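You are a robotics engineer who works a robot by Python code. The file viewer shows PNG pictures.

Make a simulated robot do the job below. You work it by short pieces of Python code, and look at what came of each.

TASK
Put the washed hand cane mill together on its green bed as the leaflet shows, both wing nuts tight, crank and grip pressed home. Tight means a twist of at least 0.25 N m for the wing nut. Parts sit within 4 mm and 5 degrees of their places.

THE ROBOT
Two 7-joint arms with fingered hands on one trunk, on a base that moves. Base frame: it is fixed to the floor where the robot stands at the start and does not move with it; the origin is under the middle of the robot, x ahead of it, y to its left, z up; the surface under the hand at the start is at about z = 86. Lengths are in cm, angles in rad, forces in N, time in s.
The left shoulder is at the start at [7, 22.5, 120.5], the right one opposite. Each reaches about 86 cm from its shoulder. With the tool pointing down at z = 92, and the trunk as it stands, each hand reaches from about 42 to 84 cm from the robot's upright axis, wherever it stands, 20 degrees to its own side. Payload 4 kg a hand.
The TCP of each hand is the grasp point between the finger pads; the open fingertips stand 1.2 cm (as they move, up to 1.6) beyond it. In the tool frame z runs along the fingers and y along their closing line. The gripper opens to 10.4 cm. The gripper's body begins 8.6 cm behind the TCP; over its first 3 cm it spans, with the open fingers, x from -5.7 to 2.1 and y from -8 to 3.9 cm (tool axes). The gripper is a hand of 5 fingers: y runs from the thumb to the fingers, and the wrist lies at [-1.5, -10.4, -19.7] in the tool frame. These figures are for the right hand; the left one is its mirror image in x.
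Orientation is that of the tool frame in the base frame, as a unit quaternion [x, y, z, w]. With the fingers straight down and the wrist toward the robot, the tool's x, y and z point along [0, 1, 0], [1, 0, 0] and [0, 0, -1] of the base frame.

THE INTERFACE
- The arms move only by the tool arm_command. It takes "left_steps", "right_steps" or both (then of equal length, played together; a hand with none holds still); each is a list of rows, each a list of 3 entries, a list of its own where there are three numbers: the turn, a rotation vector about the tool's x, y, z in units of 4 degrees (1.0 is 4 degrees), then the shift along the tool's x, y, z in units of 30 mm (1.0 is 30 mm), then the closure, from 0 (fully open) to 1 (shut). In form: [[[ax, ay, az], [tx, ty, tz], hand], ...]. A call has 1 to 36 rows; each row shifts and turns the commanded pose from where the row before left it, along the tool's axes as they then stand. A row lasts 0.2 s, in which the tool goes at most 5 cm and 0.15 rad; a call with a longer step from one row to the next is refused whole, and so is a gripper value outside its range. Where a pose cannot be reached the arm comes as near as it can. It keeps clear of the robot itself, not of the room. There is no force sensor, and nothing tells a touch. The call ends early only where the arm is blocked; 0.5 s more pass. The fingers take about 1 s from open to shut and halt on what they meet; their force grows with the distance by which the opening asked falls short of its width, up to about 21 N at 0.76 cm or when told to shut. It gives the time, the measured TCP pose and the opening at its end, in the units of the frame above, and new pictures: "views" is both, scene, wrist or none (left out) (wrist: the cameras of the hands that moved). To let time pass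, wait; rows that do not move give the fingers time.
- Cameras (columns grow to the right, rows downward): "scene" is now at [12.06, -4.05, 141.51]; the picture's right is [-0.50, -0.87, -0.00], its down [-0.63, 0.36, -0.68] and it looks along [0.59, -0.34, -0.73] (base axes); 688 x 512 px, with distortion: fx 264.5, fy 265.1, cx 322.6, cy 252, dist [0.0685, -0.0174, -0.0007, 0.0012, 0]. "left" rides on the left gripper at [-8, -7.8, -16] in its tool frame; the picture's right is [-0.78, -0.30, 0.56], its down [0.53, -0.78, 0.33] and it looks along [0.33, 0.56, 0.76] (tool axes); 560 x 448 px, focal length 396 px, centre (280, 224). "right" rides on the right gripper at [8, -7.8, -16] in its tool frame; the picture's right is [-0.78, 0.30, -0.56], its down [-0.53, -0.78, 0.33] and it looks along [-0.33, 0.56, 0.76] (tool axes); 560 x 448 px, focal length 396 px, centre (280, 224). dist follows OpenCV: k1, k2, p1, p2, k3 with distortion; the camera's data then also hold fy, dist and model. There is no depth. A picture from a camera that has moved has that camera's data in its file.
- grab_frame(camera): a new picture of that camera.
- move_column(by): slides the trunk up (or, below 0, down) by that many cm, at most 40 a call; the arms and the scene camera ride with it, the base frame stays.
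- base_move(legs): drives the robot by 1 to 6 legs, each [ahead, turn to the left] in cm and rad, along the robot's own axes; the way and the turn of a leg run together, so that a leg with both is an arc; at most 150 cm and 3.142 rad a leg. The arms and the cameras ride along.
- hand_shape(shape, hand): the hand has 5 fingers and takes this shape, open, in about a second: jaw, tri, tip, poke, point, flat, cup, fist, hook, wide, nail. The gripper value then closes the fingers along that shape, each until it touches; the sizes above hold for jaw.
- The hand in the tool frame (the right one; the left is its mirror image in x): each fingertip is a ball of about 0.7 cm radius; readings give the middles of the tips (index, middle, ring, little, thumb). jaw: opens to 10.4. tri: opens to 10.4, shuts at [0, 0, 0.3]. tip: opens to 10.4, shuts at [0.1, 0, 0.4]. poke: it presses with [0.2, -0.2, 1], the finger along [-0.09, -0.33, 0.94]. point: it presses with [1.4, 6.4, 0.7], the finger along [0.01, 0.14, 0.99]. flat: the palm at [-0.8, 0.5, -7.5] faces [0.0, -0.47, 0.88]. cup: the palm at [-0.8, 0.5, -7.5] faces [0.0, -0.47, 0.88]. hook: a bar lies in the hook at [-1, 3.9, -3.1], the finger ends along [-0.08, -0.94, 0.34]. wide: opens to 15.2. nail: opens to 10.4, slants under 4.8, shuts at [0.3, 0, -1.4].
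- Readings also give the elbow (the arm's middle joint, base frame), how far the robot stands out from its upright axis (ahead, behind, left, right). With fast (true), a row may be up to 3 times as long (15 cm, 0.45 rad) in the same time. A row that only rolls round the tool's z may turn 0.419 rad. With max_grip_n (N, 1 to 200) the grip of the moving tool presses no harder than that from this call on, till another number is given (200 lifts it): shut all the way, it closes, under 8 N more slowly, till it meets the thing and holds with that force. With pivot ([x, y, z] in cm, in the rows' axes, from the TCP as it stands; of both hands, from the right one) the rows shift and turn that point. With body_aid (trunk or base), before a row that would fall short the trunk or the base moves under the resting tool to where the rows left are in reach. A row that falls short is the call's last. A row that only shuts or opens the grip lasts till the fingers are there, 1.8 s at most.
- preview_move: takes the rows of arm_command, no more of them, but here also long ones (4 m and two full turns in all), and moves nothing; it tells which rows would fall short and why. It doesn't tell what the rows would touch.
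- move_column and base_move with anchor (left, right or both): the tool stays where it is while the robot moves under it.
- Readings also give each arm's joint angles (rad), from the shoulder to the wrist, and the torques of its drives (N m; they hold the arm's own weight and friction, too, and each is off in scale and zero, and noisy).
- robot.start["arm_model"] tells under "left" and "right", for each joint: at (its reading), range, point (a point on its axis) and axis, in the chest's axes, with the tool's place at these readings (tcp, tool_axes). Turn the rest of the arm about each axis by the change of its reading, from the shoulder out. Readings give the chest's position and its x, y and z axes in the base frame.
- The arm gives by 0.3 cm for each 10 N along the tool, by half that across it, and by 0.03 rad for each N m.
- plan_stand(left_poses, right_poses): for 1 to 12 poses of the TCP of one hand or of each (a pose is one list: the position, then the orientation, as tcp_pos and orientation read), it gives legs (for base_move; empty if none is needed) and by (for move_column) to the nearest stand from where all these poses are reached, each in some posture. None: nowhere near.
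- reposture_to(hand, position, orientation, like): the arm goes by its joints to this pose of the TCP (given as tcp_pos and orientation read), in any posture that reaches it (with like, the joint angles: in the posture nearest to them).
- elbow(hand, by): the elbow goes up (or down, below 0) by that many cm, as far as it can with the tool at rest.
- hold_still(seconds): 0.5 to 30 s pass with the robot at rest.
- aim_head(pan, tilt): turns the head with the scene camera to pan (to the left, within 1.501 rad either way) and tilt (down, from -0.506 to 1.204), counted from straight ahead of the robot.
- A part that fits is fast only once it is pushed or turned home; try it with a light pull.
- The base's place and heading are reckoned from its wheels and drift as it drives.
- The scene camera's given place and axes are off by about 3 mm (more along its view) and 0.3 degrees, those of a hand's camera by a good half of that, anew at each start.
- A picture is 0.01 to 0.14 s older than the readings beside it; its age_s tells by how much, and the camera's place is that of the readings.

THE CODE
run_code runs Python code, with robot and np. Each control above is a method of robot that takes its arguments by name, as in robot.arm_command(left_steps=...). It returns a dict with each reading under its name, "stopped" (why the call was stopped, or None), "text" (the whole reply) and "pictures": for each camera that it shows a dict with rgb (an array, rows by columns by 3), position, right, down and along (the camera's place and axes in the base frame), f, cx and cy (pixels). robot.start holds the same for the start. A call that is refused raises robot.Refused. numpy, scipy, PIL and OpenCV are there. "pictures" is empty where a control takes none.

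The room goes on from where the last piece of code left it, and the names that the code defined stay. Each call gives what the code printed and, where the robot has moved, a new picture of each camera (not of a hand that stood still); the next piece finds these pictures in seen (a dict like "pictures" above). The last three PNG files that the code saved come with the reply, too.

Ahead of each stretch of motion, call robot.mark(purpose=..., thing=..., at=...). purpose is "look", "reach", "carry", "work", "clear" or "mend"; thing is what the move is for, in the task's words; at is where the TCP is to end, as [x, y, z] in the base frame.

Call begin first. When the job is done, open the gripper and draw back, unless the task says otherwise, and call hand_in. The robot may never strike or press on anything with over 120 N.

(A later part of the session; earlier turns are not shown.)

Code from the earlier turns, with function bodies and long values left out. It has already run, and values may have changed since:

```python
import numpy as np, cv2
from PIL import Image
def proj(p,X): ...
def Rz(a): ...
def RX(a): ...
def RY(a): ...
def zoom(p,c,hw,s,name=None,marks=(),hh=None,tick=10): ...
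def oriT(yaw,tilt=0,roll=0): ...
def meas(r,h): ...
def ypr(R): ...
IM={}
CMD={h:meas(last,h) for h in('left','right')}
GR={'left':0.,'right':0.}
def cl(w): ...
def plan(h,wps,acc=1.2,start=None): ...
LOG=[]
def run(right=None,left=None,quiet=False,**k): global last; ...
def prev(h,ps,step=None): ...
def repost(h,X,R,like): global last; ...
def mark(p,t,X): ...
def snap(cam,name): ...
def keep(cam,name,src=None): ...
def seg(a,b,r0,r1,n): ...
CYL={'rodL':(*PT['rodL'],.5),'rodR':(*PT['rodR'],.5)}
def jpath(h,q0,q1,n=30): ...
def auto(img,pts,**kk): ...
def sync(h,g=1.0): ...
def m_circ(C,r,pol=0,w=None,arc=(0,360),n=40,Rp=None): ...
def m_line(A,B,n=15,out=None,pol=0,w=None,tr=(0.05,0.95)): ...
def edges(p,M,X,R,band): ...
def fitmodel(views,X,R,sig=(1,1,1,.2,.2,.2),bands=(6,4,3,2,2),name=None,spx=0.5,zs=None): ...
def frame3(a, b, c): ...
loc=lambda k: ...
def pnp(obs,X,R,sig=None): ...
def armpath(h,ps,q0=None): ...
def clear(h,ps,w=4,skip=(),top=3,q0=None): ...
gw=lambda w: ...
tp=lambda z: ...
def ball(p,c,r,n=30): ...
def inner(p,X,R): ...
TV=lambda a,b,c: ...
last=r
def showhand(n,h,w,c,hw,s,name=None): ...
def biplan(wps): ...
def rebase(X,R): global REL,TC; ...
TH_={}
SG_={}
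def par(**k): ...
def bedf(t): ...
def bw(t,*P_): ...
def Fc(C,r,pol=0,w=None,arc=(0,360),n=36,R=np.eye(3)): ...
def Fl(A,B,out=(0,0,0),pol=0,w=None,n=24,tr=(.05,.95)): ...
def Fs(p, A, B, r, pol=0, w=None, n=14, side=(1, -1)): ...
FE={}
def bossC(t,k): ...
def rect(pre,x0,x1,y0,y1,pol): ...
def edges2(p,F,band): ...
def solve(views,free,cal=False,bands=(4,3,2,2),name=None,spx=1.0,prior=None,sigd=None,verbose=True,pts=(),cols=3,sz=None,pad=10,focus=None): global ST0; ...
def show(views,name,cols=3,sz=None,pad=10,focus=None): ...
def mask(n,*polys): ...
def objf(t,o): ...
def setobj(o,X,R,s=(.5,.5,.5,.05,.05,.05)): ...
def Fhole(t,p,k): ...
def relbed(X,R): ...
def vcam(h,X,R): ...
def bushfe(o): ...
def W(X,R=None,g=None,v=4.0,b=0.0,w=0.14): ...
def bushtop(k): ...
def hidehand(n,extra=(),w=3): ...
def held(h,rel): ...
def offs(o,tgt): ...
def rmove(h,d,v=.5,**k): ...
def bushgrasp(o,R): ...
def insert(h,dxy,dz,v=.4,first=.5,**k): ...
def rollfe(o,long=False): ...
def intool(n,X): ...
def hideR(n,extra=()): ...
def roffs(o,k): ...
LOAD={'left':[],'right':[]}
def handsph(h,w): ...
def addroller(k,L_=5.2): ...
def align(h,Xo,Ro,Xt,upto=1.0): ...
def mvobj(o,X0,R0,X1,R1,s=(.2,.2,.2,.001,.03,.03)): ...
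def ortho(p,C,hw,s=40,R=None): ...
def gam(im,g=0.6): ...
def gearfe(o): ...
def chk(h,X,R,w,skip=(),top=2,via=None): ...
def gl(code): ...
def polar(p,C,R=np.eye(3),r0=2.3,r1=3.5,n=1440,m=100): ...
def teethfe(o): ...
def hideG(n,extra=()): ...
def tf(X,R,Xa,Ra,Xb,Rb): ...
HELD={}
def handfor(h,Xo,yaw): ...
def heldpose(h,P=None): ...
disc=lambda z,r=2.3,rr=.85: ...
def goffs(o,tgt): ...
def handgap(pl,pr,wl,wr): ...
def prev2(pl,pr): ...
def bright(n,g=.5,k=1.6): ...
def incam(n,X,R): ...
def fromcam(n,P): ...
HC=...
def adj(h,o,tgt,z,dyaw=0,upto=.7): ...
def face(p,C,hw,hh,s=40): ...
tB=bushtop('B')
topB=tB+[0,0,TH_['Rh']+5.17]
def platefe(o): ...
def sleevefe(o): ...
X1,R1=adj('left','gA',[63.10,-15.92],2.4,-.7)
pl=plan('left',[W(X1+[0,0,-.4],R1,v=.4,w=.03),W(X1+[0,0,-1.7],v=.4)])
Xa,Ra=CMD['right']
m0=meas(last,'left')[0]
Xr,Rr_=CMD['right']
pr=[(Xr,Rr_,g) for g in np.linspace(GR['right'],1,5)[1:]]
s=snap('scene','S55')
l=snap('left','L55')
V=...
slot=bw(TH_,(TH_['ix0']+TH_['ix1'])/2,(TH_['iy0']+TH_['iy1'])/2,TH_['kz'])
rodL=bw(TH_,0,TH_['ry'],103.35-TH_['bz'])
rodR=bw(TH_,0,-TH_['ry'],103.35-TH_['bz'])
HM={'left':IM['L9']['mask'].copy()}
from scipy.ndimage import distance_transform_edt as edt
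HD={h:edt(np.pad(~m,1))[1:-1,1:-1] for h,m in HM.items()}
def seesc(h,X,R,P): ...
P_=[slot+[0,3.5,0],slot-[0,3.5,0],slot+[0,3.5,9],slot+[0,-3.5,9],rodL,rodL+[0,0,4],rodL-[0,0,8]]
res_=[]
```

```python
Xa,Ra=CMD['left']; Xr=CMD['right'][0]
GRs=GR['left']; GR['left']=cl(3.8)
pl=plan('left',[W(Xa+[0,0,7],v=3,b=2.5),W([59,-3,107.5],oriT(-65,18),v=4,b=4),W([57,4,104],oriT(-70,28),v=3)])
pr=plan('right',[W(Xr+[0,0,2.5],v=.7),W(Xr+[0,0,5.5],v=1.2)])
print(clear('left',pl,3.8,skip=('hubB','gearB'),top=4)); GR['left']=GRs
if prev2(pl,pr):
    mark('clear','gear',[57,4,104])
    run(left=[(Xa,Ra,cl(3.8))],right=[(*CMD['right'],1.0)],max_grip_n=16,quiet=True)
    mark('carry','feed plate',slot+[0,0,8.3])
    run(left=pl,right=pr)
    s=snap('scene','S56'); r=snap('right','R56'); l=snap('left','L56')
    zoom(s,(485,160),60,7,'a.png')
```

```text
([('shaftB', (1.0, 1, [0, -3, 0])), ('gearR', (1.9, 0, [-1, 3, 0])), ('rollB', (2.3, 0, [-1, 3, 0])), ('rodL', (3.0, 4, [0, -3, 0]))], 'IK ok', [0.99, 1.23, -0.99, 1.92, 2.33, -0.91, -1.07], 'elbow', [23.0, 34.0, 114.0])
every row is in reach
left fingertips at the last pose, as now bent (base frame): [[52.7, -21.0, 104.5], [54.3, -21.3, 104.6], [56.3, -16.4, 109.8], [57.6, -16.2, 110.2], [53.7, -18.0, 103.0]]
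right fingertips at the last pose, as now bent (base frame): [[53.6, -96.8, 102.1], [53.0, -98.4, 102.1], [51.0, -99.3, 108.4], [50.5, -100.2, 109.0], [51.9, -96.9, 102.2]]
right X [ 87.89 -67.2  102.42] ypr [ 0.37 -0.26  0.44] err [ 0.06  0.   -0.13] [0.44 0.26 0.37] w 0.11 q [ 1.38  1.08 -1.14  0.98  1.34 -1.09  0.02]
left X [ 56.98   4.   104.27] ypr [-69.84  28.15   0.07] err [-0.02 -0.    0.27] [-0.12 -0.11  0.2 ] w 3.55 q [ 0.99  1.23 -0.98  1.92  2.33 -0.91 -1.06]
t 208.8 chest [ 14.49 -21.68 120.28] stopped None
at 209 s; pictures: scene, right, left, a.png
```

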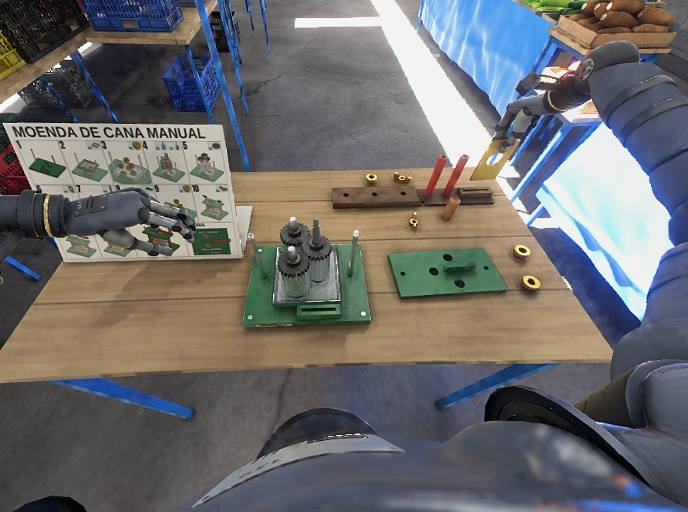

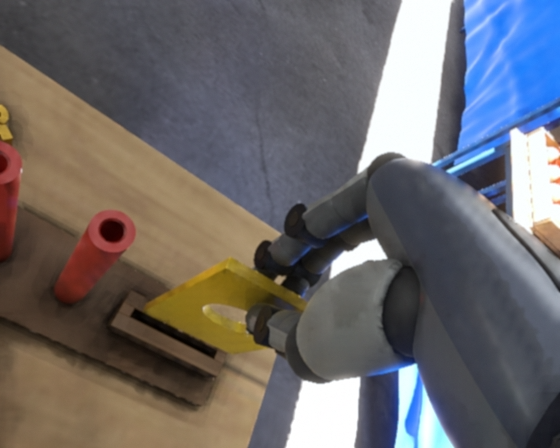

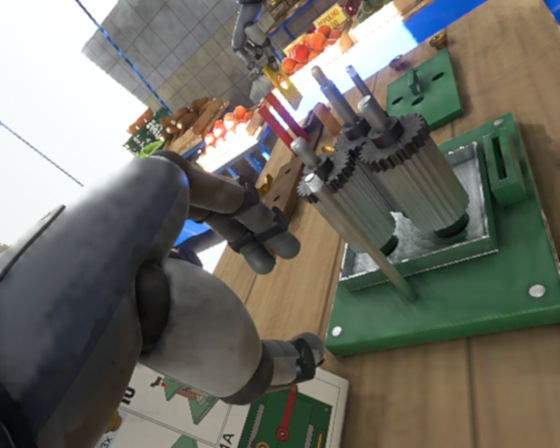

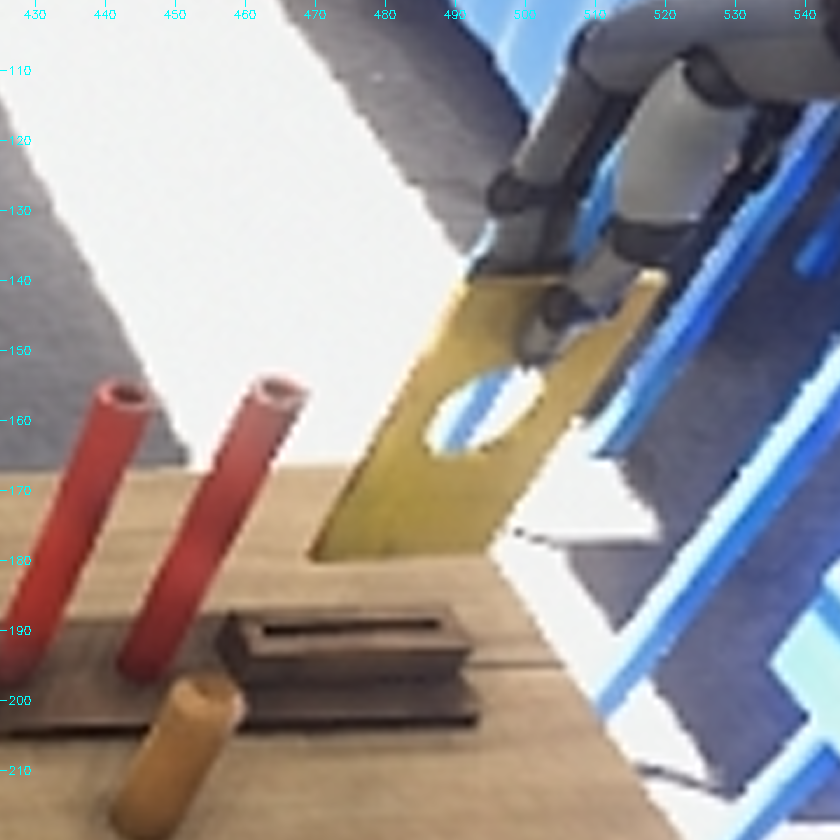

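```python
def hideP(n):
    mask(n,[(252,243),(265,238),(288,203),(300,200),(365,160),(395,148),(560,255),(560,448),(435,448),(410,372),(315,388),(283,360),(250,345),(244,315),(255,303),(290,306),(300,290),(275,281),(256,270)])
hideP('R56'); mask('S56',[(492,100),(545,100),(520,137),(512,148),(500,153),(497,140)])
setobj('fp',(87.85,-67.3,103.7),np.eye(3),s=(.2,.2,.2,.03,.04,.04)); TH_['Pw']=3.42; SG_['Pw']=.05
V={'R56':['fpL','fpT','fpF','fpH','fpB','s2o','s2s','s2l'],'S56':['fpL','fpR','fpT','fpH','fpB','s1s','s2s','s1o','s2o','sFL','sFR','sBL','eL','eR'],'L56':['fpL','fpR','fpB','s1s','s2s','sFL','sBL','sFR','rodL']}
solve(V,['fp'+k for k in 'xyzabc']+['PH','Pw'],bands=(7,5,3,2,2),name='a.png',pad=20,focus=['fpL','fpT','fpB'])
Xo,Ro=objf(TH_,'fp'); HC['right']=incam('R56',Xo,Ro); HELD['right']=(intool('R56',Xo),IM['R56']['tool'][1].T@Ro); print(HELD['right'][0],np.degrees([TH_['fp'+k] for k in 'abc']))
```

```text
fpx=87.605(0.050) fpy=-67.354(0.049) fpz=104.006(0.086) fpa=0.051(0.006) fpb=0.011(0.004) fpc=0.023(0.006) PH=11.437(0.090) Pw=3.447(0.029)
   R56 d [-0.09  0.02  0.07] [-0.07 -0.02  0.01] mad 0.30 fpL:24/24 fpT:10/20 fpF:10/20 fpH:14/28 fpB:16/20 s2o:22/24 s2s:39/40 s2l:11/12
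   S56 d [-0.01 -0.01 -0.03] [-0.02 -0.01 -0.02] mad 0.18 fpL:20/24 fpR:22/24 fpT:3/20 fpH:27/28 fpB:20/20 s1s:38/40 s2s:39/40 s1o:13/24 s2o:22/24 sFL:20/20 sFR:20/20 sBL:20/20 eL:29/30 eR:28/30
   L56 d [-0.04 -0.    0.09] [ 0.12  0.11 -0.03] mad 0.26 fpL:21/24 fpR:22/24 fpB:20/20 s1s:33/40 s2s:34/40 sFL:20/20 sBL:20/20 sFR:20/20 rodL:21/28
[-0.19 -0.3  -1.69] [2.9  0.62 1.34]
at 209 s; pictures: a.png
```

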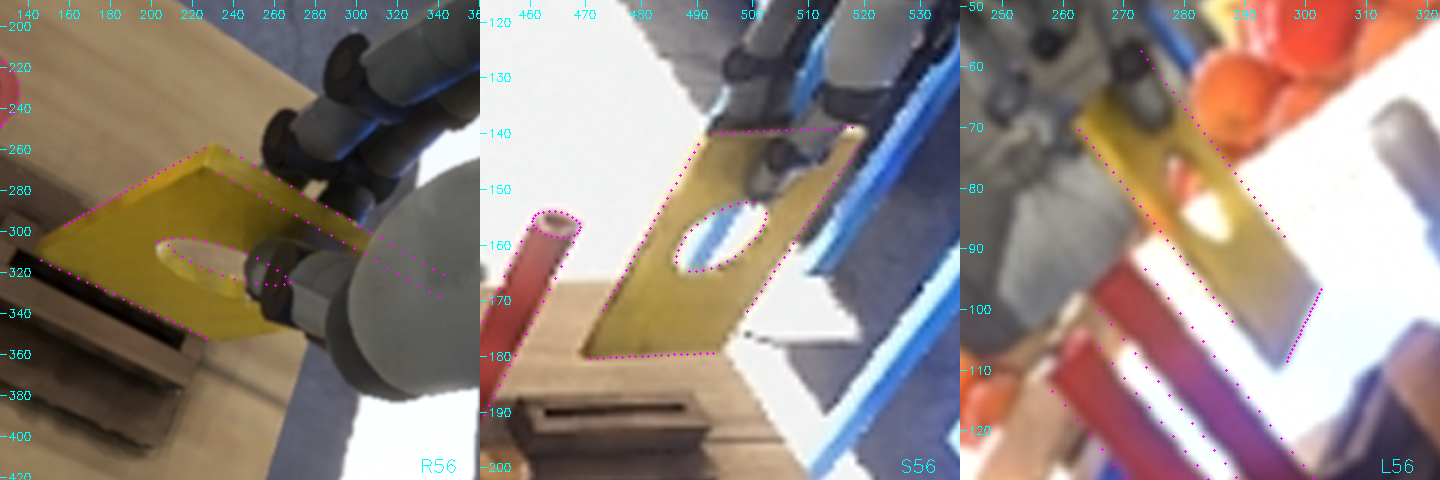

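```python
CYL['sl1']=(87.8,-53.9,99.75,1.04); CYL['sl2']=(87.8,-59.44,99.75,1.04)
LOAD['right']=[(x-.19,-.3,z,.4) for x in np.linspace(-3.2,3.2,6) for z in np.linspace(-1.4,9.4,7)]
XR,RR_=handfor('right',slot+[0,0,.8+TH_['PH']],178.0); print(XR,ypr(RR_))
pr=plan('right',[W([77,-66,104],oriT(20),v=3,b=5,w=.11),W([58,-48,104],oriT(100),v=3.5,b=8,w=.12),W([49.5,-29,102.5],oriT(165),v=3,b=5,w=.12),W(XR+[-.2,0,1.2],RR_,v=2.2,b=1,w=.1),W(XR,v=1)],acc=.7)
print(len(pr),clear('right',pr,.3,top=6)); prev('right',pr)
print(min(handgap([(*CMD['left'],0)],pr,3.6,.3)))
print([a[0].round(2).tolist() for a in armpath('right',pr)[::4]])
```

```text
[ 49.68 -20.88 100.72] [178.     0.42  -0.87]
32 ([('gearF', (2.3, 31, [-3, 0, 2])), ('rollF', (2.7, 31, [-3, 0, 4])), ('sl2', (3.4, 0, [3, 0, 4])), ('shaftR', (3.7, 31, [-2, -6, -13])), ('hubF', (4.0, 31, [-3, 0, 0])), ('shaftF', (4.7, 31, [-4, -1, -6]))], 'IK ok', [1.31, 0.45, -1.25, 1.85, 2.06, -1.77, -1.44], 'elbow', [57.0, -50.0, 113.0])
right 32 rows: ['every row is in reach']
16.6
[[1.36, 1.11, -1.14, 1.03, 1.35, -1.09, 0.02], [1.25, 1.41, -1.09, 1.42, 1.62, -1.09, -0.2], [1.21, 1.52, -1.08, 1.61, 1.91, -1.15, -0.61], [1.2, 1.54, -1.08, 1.78, 2.09, -1.28, -0.93], [1.21, 1.46, -1.08, 1.93, 2.16, -1.43, -1.13], [1.24, 1.22, -1.09, 2.03, 2.16, -1.57, -1.23], [1.28, 0.88, -1.15, 2.05, 2.14, -1.69, -1.3], [1.32, 0.55, -1.22, 1.93, 2.1, -1.76, -1.38]]
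at 209 s; pictures: scene
```

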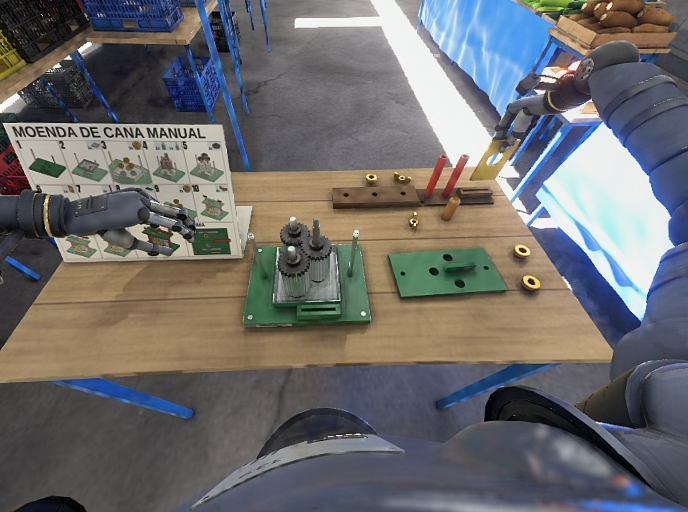

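```python
run(right=pr)
s=snap('scene','S57'); r=snap('right','R57'); l=snap('left','L57')
Image.fromarray(np.hstack([zoom(s,proj(s,slot+[0,0,4]),45,8),zoom(l,proj(l,slot+[0,0,4]),90,4)])).save('a.png')
```

```text
right X [ 49.67 -20.92 100.86] ypr [178.06   0.47  -0.97] err [-0.01 -0.04  0.14] [0.1  0.06 0.05] w 0.11 q [ 1.29  0.44 -1.24  1.85  2.05 -1.78 -1.44]
t 215.6 chest [ 14.61 -21.72 120.55] stopped None
at 216 s; pictures: scene, right, a.png
```

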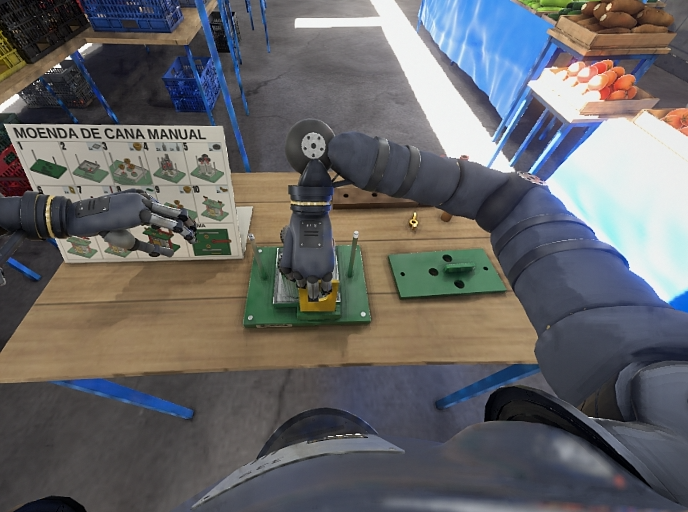

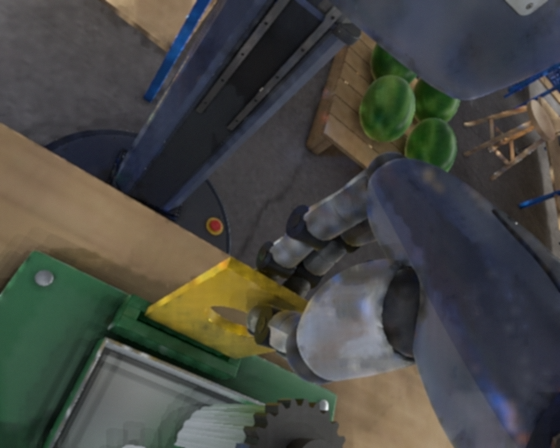

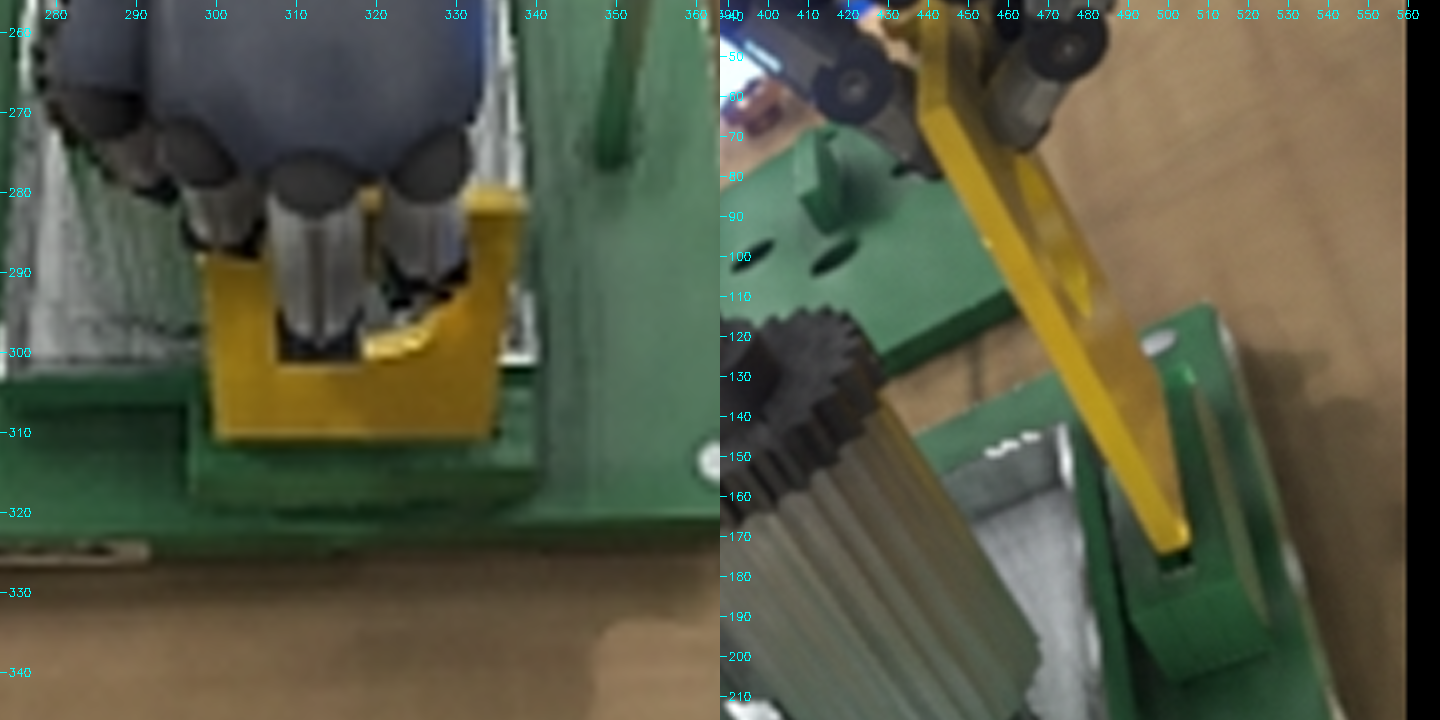

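```python
print([k for k in FE if k[0] in 'ik'])
hideP('R57'); hidehand('L57'); mask('S57',[(275,240),(333,240),(333,292),(320,303),(306,303),(306,289),(275,289)])
setobj('fp',*fromcam('R57',HC['right']),s=(.2,.2,.2,.03,.03,.03))
V={'R57':['fpL','fpT','fpF','fpH','fpB','sFR','sFL','eR','kB','gCt'],'S57':['fpL','fpR','fpB','fpT','sFL','sFR','sBL','eL','eR','rodL','rodR'],'L57':['fpL','fpR','fpB','fpT','fpH','sFL','sBL','sFR','rodL','iL','kL','kB','gCt','r3s']}
solve(V,['fp'+k for k in 'xyzabc']+['Pw'],bands=(5,4,3,2,2),name='a.png',pad=20,focus=['fpL','fpR','fpB','kB'])
def poffs():
    X,R=objf(TH_,'fp'); B=X-R[:,2]*TH_['PH']; print('top',X-slot,'bottom',B-slot,'ypr',np.degrees([TH_['fpa']-TH_['byaw'],TH_['fpb'],TH_['fpc']]))
poffs()
```

```text
['kB', 'kF', 'kL', 'kR', 'iB', 'iF', 'iL', 'iR']
fpx=49.683(0.016) fpy=-20.746(0.032) fpz=102.298(0.031) fpa=-3.154(0.003) fpb=0.006(0.002) fpc=-0.020(0.004) Pw=3.499(0.022)
   R57 d [-0.03  0.09 -0.11] [ 0.05  0.1  -0.02] mad 0.38 fpL:24/24 fpT:8/20 fpF:8/20 fpH:10/28 fpB:17/20 sFR:20/20 sFL:15/20 eR:3/30 kB:4/16 gCt:28/96
   S57 d [-0.01 -0.01  0.  ] [-0.02 -0.    0.01] mad 0.17 fpL:20/24 fpR:17/24 fpB:20/20 fpT:0/20 sFL:20/20 sFR:20/20 sBL:18/20 eL:29/30 eR:27/30 rodL:22/28 rodR:28/28
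   L57 d [-0.    0.01  0.09] [ 0.1   0.15 -0.04] mad 0.37 fpL:19/24 fpR:24/24 fpB:17/20 fpT:13/20 fpH:22/28 sFL:20/20 sBL:20/20 sFR:15/20 rodL:21/28 iL:5/5 kL:1/5 kB:12/16 gCt:65/96 r3s:26/32
top [-0.32 -0.01 12.13] bottom [-0.25  0.21  0.69] ypr [-181.23    0.34   -1.15]
at 216 s; pictures: a.png
```

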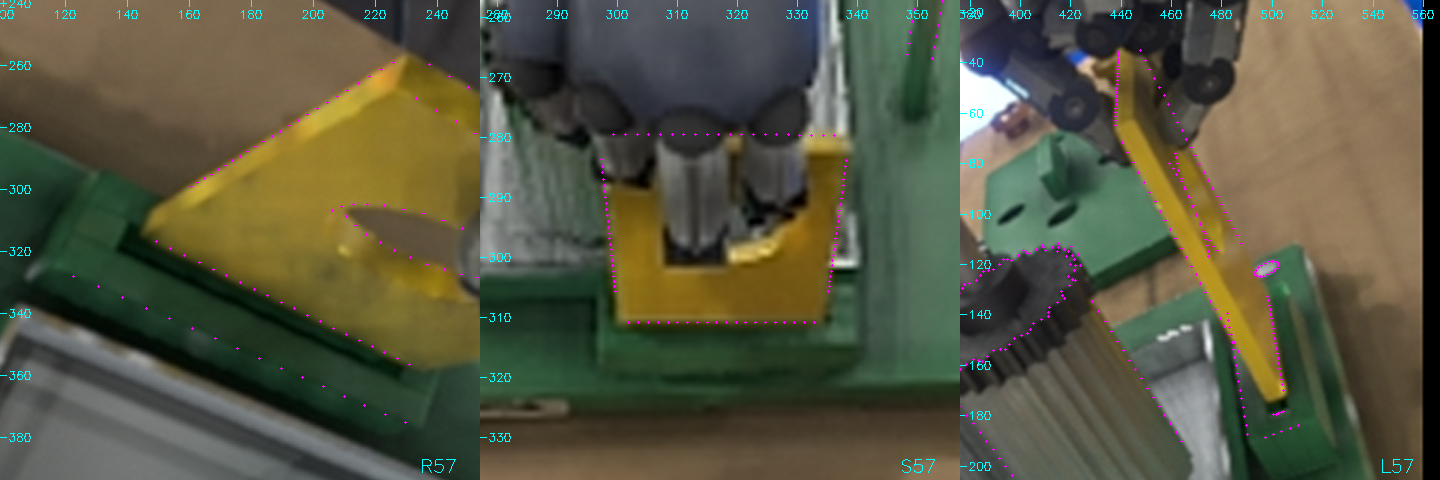

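```python
X1,R1=adj('right','fp',slot[:2],TH_['PH'],1.2,upto=1)
print(X1-CMD['right'][0])
m0=meas(last,'right')[0]
run(right=plan('right',[W(X1+[0,0,-.3],R1,v=.3,w=.02),W(X1+[0,0,-1.5],v=.3)]))
print(meas(last,'right')[0]-m0,last['right_joint torques'],LOG[-2]['right_joint torques'])
s=snap('scene','S58'); r=snap('right','R58'); l=snap('left','L58')
hideP('R58'); hidehand('L58'); mask('S58',[(275,240),(333,240),(333,295),(320,306),(306,306),(306,292),(275,292)])
setobj('fp',*fromcam('R58',incam('R57',*objf(TH_,'fp'))),s=(.2,.2,.3,.03,.03,.03))
V={'R58':['fpL','fpT','fpF','fpH','sFR','sFL','eR','gCt'],'S58':['fpL','fpR','sFL','sFR','sBL','eL','eR','rodL','rodR'],'L58':['fpL','fpR','fpT','fpH','sFL','sBL','sFR','rodL','kB','gCt','r3s']}
solve(V,['fp'+k for k in 'xyzabc'],bands=(5,4,3,2,2),name='a.png',pad=25,focus=['fpL','fpR']); poffs()
```

```text
[ 0.31 -0.02  0.01]
right X [ 49.84 -20.84 100.02] ypr [179.45   0.39  -0.25] err [-0.14  0.06  0.8 ] [ 0.53 -0.34  0.25] w 0.19 q [ 1.33  0.44 -1.32  1.83  2.07 -1.75 -1.49]
t 217.0 chest [ 14.4  -21.76 120.62] stopped None
[ 0.17  0.08 -0.84] [10.74, 0.44, 2.85, 0.28, -0.74, 0.49, -0.14] [15.03, -0.04, 7.44, 0.9, 0.77, 0.17, 0.04]
fpx=49.845(0.016) fpy=-20.608(0.027) fpz=101.627(0.036) fpa=-3.130(0.004) fpb=0.020(0.003) fpc=-0.002(0.004)
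   R58 d [ 0.02  0.09 -0.12] [0.04 0.08 0.03] mad 0.27 fpL:24/24 fpT:4/20 fpF:9/20 fpH:8/28 sFR:20/20 sFL:9/20 eR:5/30 gCt:33/96
   S58 d [ 0.01 -0.01 -0.01] [-0.03  0.    0.01] mad 0.20 fpL:24/24 fpR:16/24 sFL:20/20 sFR:20/20 sBL:17/20 eL:28/30 eR:25/30 rodL:24/28 rodR:28/28
   L58 d [-0.11 -0.05  0.03] [-0.02  0.14 -0.03] mad 0.30 fpL:15/24 fpR:21/24 fpT:15/20 fpH:9/28 sFL:20/20 sBL:20/20 sFR:20/20 rodL:23/28 kB:10/16 gCt:65/96 r3s:10/32
top [-0.15  0.12 11.46] bottom [0.08 0.15 0.02] ypr [-179.86    1.17   -0.12]
at 217 s; pictures: scene, right, a.png
```

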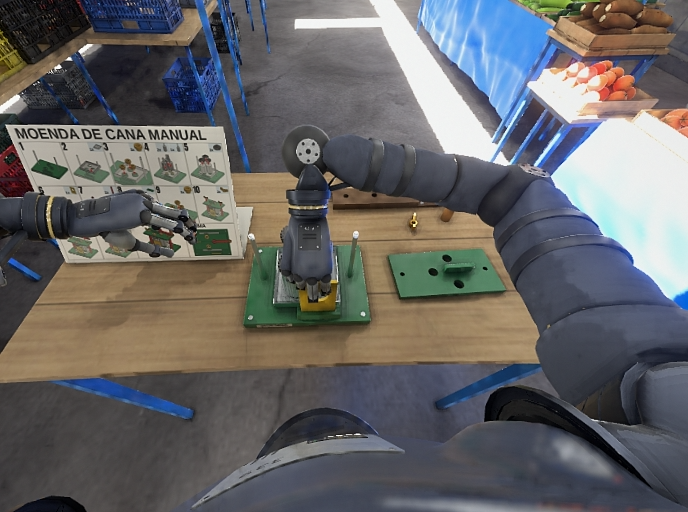

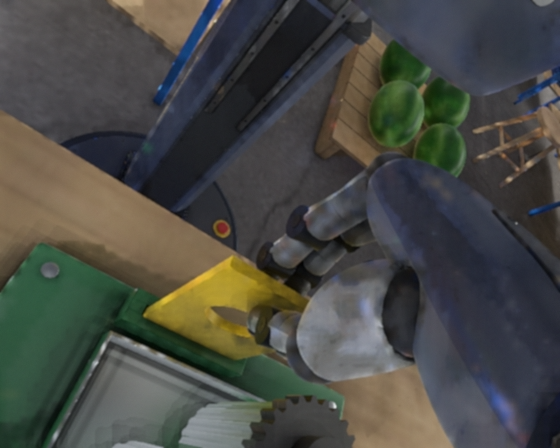

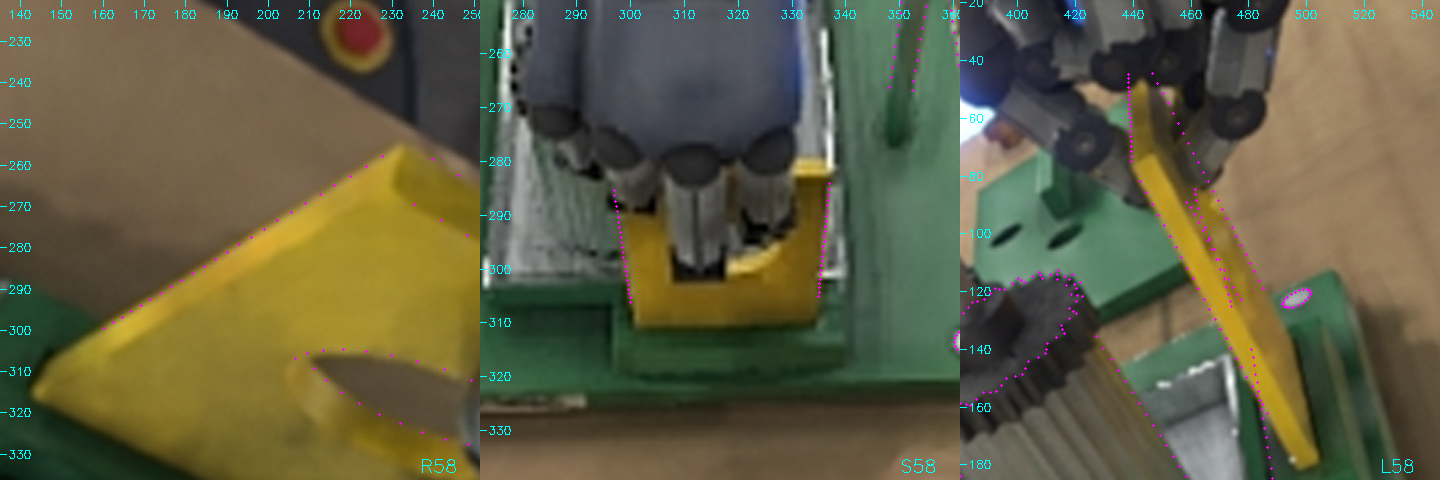

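```python
Image.fromarray(np.vstack([np.hstack([gam(zoom(IM[n],(190,338),70,5,hh=45)) for n in('R57','R58')]),np.hstack([gam(zoom(IM[n],(500,160),50,7,hh=40)) for n in('L57','L58')])])).save('a.png')
Image.fromarray(np.hstack([gam(zoom(IM[n],(318,308),28,12,hh=16)) for n in('S56','S58')])).save('b.png')
```

```text
at 217 s; pictures: a.png, b.png
```

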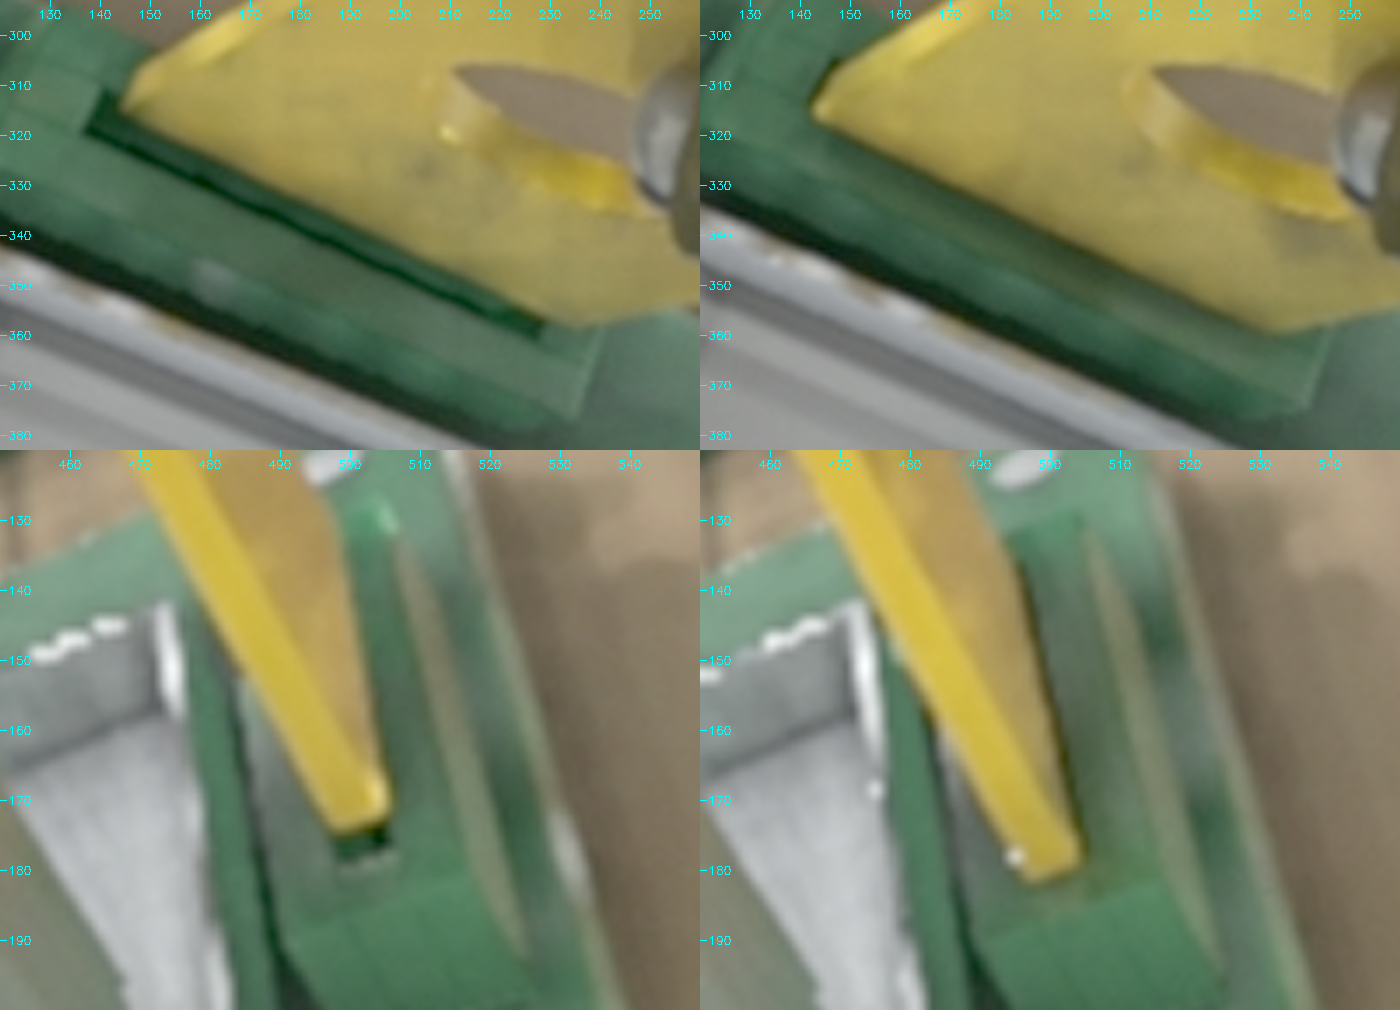

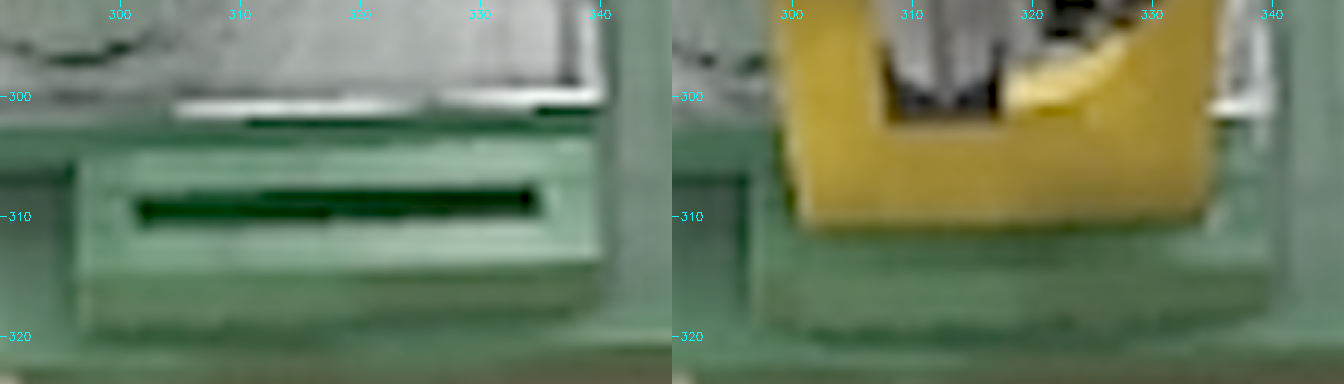

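```python
mark('mend','feed plate',slot+[0,0,7.4])
Xa=CMD['right'][0]
run(right=plan('right',[W(Xa+[0,0,.9],v=.5),W(Xa+[-.08,-.13,.92],v=.3)]))
def lookplate(i):
    s=snap('scene','S%d'%i); r=snap('right','R%d'%i); l=snap('left','L%d'%i); R_,L_,S_=['%s%d'%(a,i) for a in 'RLS']
    hideP(R_); hidehand(L_); mask(S_,[(275,240),(333,240),(333,293),(320,304),(306,304),(306,290),(275,290)])
    setobj('fp',*fromcam(R_,HC['right']),s=(.2,.2,.3,.03,.03,.03))
    V={R_:['fpL','fpT','fpF','fpH','fpB','sFR','sFL','eR','gCt'],S_:['fpL','fpR','fpB','sFL','sFR','sBL','eL','eR','rodL','rodR'],L_:['fpL','fpR','fpT','fpH','fpB','sFL','sBL','sFR','rodL','kB','gCt']}
    solve(V,['fp'+k for k in 'xyzabc'],bands=(5,4,3,2,2),verbose=False); poffs(); HC['right']=incam(R_,*objf(TH_,'fp'))
    Image.fromarray(np.vstack([np.hstack([gam(zoom(r,(190,338),70,5,hh=40)),gam(zoom(l,(500,160),50,7,hh=200/7))]),gam(zoom(s,(318,308),35,20,hh=10))])).save('a.png')
HC['right']=incam('R58',*objf(TH_,'fp'))
lookplate(59)
```

```text
right X [ 49.88 -20.98 100.17] ypr [179.29   0.67  -0.02] err [-0.03  0.05  0.03] [ 0.3  -0.06  0.1 ] w 0.13 q [ 1.34  0.45 -1.32  1.83  2.07 -1.76 -1.49]
t 218.0 chest [ 14.57 -21.71 120.48] stopped None
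top [-0.07 -0.07 11.52] bottom [0.02 0.04 0.09] ypr [-179.68    0.48   -0.54]
at 218 s; pictures: scene, a.png
```

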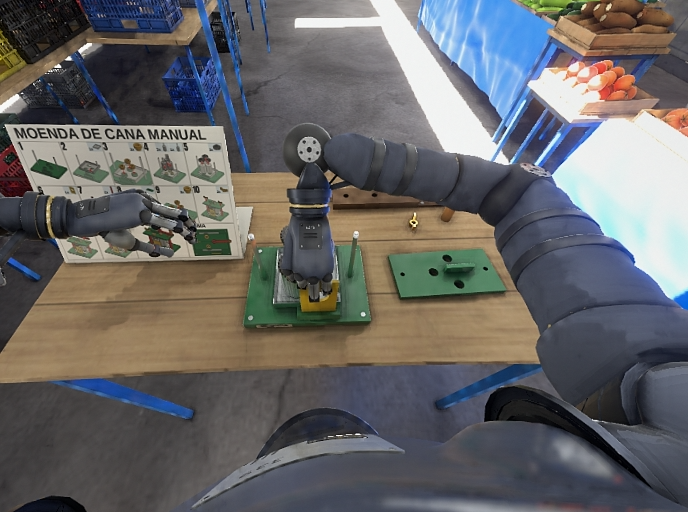

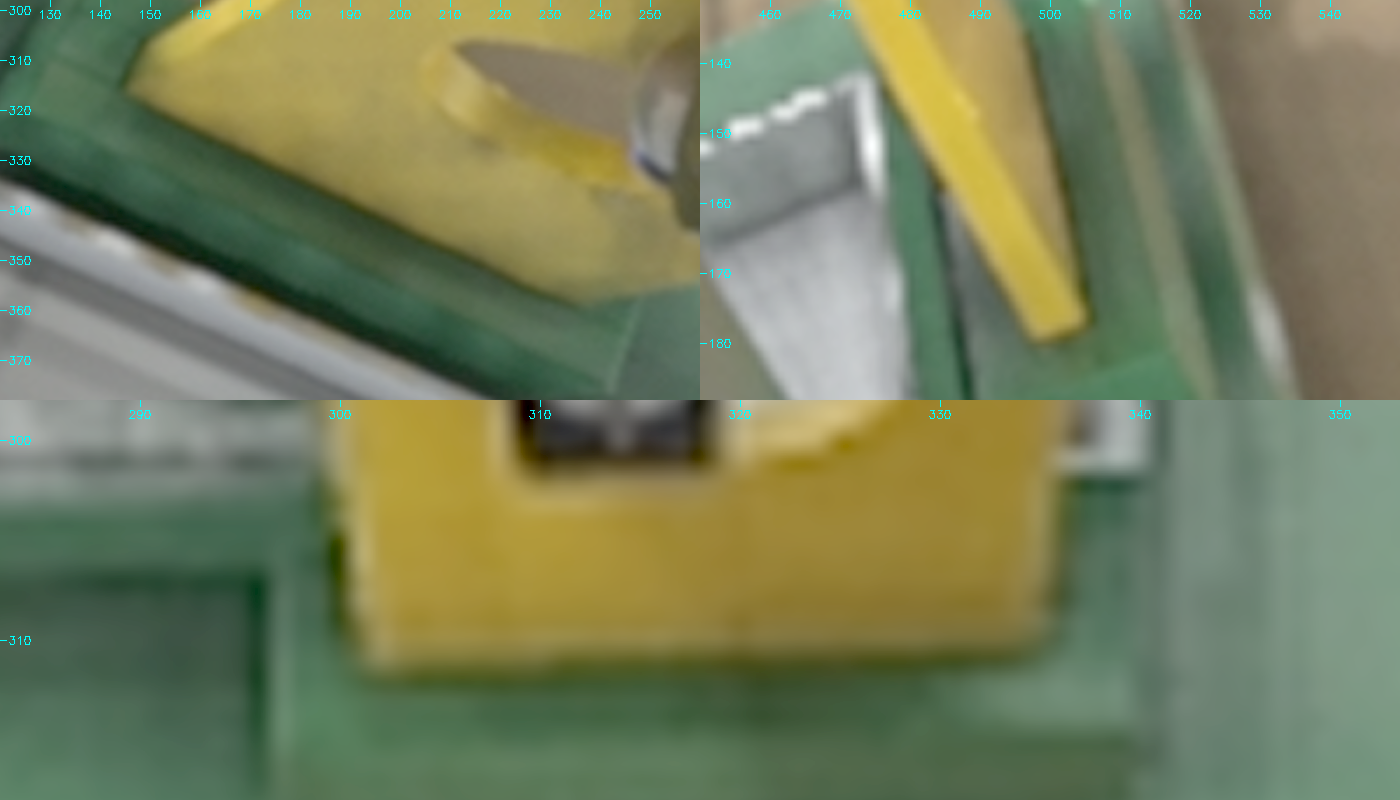

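```python
m0=meas(last,'right')[0]; Xa=CMD['right'][0]
mark('carry','feed plate',slot+[0,0,7.4])
run(right=plan('right',[W(Xa+[-.015,-.03,-.06],v=.1),W(Xa+[-.015,-.03,-.55],v=.25)]))
print(meas(last,'right')[0]-m0,last['right_joint torques'],LOG[-2]['right_joint torques'])
lookplate(60)
```

```text
right X [ 49.71 -21.05 100.04] ypr [179.29   0.61  -0.12] err [-0.18  0.    0.45] [ 0.4  -0.12  0.1 ] w 0.13 q [ 1.33  0.45 -1.32  1.84  2.07 -1.75 -1.49]
t 218.8 chest [ 14.5  -21.68 120.51] stopped None
[-0.17 -0.08 -0.13] [12.48, 1.44, 5.12, 0.6, 0.0, -0.12, -0.06] [14.8, 0.65, 7.62, 0.95, 0.91, -0.03, 0.03]
top [-0.25 -0.04 11.44] bottom [ 0.06 -0.04  0.01] ypr [-179.72    1.55    0.02]
at 219 s; pictures: scene, a.png
```

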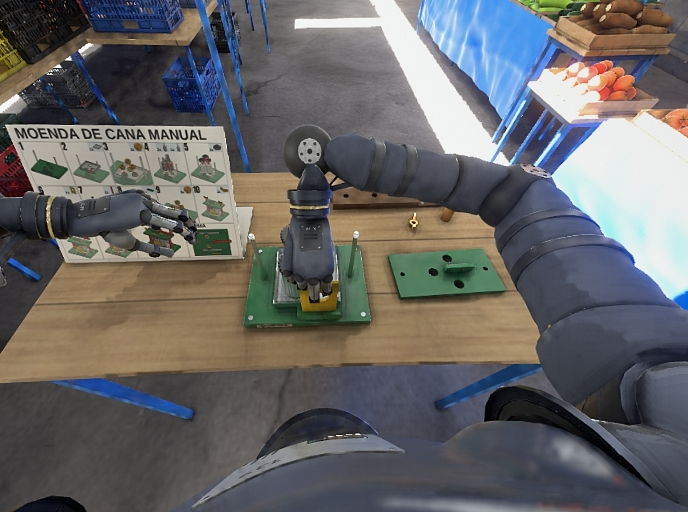

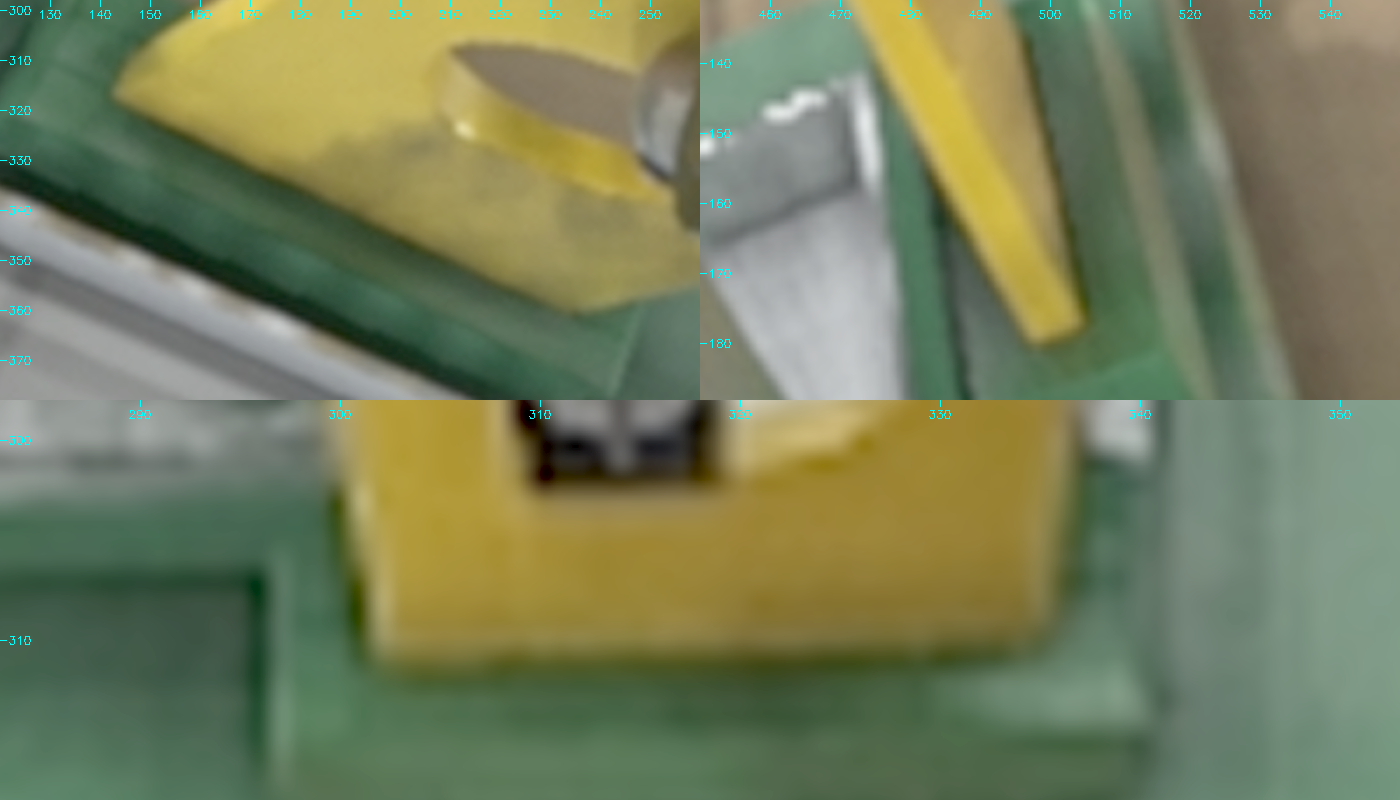

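```python
R59=CMD['right'][1]; X59=Xa.copy(); B59=slot+[.02,.04,.09]
def pp(du,dv,dz,rho,lean=.5,yaw=-.25):
    D=RX(np.radians(rho-.54))@RY(np.radians(lean))@Rz(np.radians(yaw)); return slot+[du,dv,dz]+D@(X59-B59),D@R59,1.0
st_=[(.05,.1,.2,1.2),(.06,.25,.25,2.5),(.06,.25,.1,2.5),(.04,.25,.02,2.5),(0,.25,.01,2.5),(-.04,.25,0,2.5),(-.08,.25,0,2.5),(-.13,.25,0,2.5),(-.08,.22,-.06,2.5),(-.03,.12,-.1,2.5),(-.02,0,-.11,2.4),(-.02,-.12,-.12,2.2),(-.02,-.14,-.22,1.6),(-.02,-.1,-.4,.8),(-.02,-.04,-.6,.1)]
ps=[pp(*a) for a in st_]; print(ps[0][0]-CMD['right'][0],ps[-1][0]-X59, (RX(.04)@[0,-3.5,0]))
mark('mend','feed plate',slot+[0,0,7.4])
run(right=ps); print(last['right_joint torques'])
lookplate(61)
```

```text
[ 0.13 -0.02  0.66] [ 0.04 -0.   -0.69] [ 0.   -3.5  -0.14]
right X [ 49.92 -21.02  99.58] ypr [179.03   1.61   0.61] err [-0.03  0.01  0.13] [0.13 0.39 0.09] w 0.13 q [ 1.32  0.44 -1.32  1.82  2.07 -1.76 -1.49]
t 222.3 chest [ 14.57 -21.69 120.5 ] stopped None
[14.83, 0.07, 7.26, 0.52, 0.76, 0.06, 0.01]
top [-0.07 -0.07 10.98] bottom [-0.06 -0.04 -0.46] ypr [-179.93    0.05   -0.12]
at 222 s; pictures: scene, right, a.png
```

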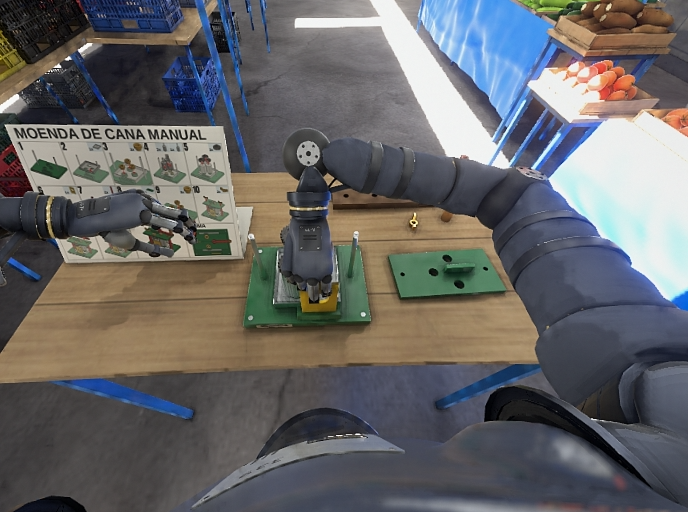

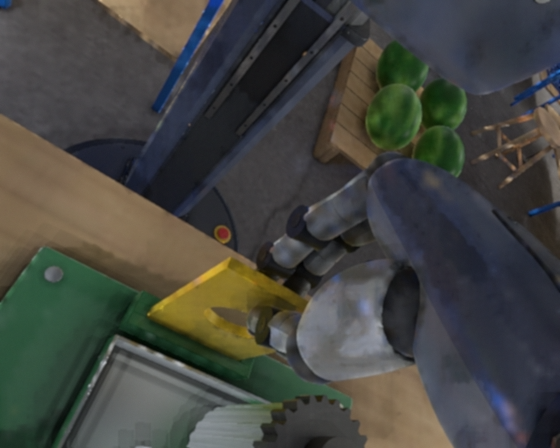

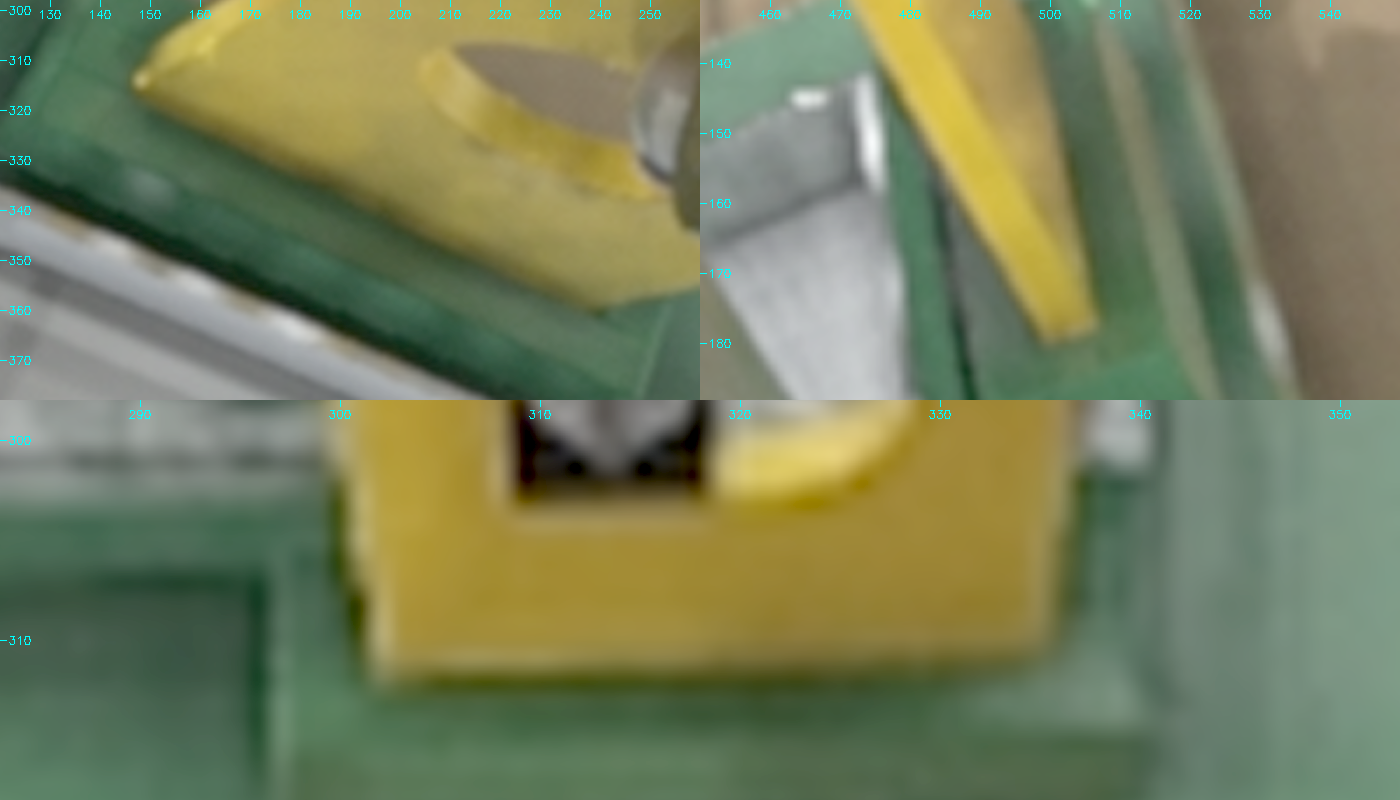

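```python
mark('carry','feed plate',slot+[0,0,7.4])
m0=meas(last,'right')[0]
rmove('right',[0,0,-1.9],v=.4); print(meas(last,'right')[0]-m0,last['right_joint torques'])
s=snap('scene','S62'); r=snap('right','R62'); l=snap('left','L62'); hideP('R62'); hidehand('L62'); mask('S62',[(275,240),(333,240),(333,300),(320,311),(306,311),(306,297),(275,297)])
setobj('fp',*fromcam('R62',HC['right']),s=(.2,.2,.3,.03,.03,.03))
V={'R62':['fpL','fpT','fpF','fpH','sFR','sFL','eR','gCt'],'S62':['fpL','fpR','sFL','sFR','sBL','eL','eR','rodL','rodR'],'L62':['fpL','fpR','fpT','fpH','sFL','sBL','sFR','rodL','kB','gCt']}
solve(V,['fp'+k for k in 'xyzabc'],bands=(5,4,3,2,2),name='a.png',pad=45,focus=['fpL','fpR'],verbose=False); poffs()
```

```text
right X [ 49.87 -20.93  98.11] ypr [179.13   1.61   0.61] err [-0.08  0.1   0.56] [0.13 0.39 0.19] w 0.16 q [ 1.32  0.45 -1.35  1.81  2.06 -1.73 -1.51]
t 223.8 chest [ 14.51 -21.82 120.35] stopped None
[-0.05  0.1  -1.47] [12.5, 0.87, 4.71, 0.57, -0.04, 0.28, -0.13]
top [-0.13 -0.01  9.48] bottom [-0.07  0.01 -1.95] ypr [-180.15    0.31   -0.06]
at 224 s; pictures: scene, right, a.png
```

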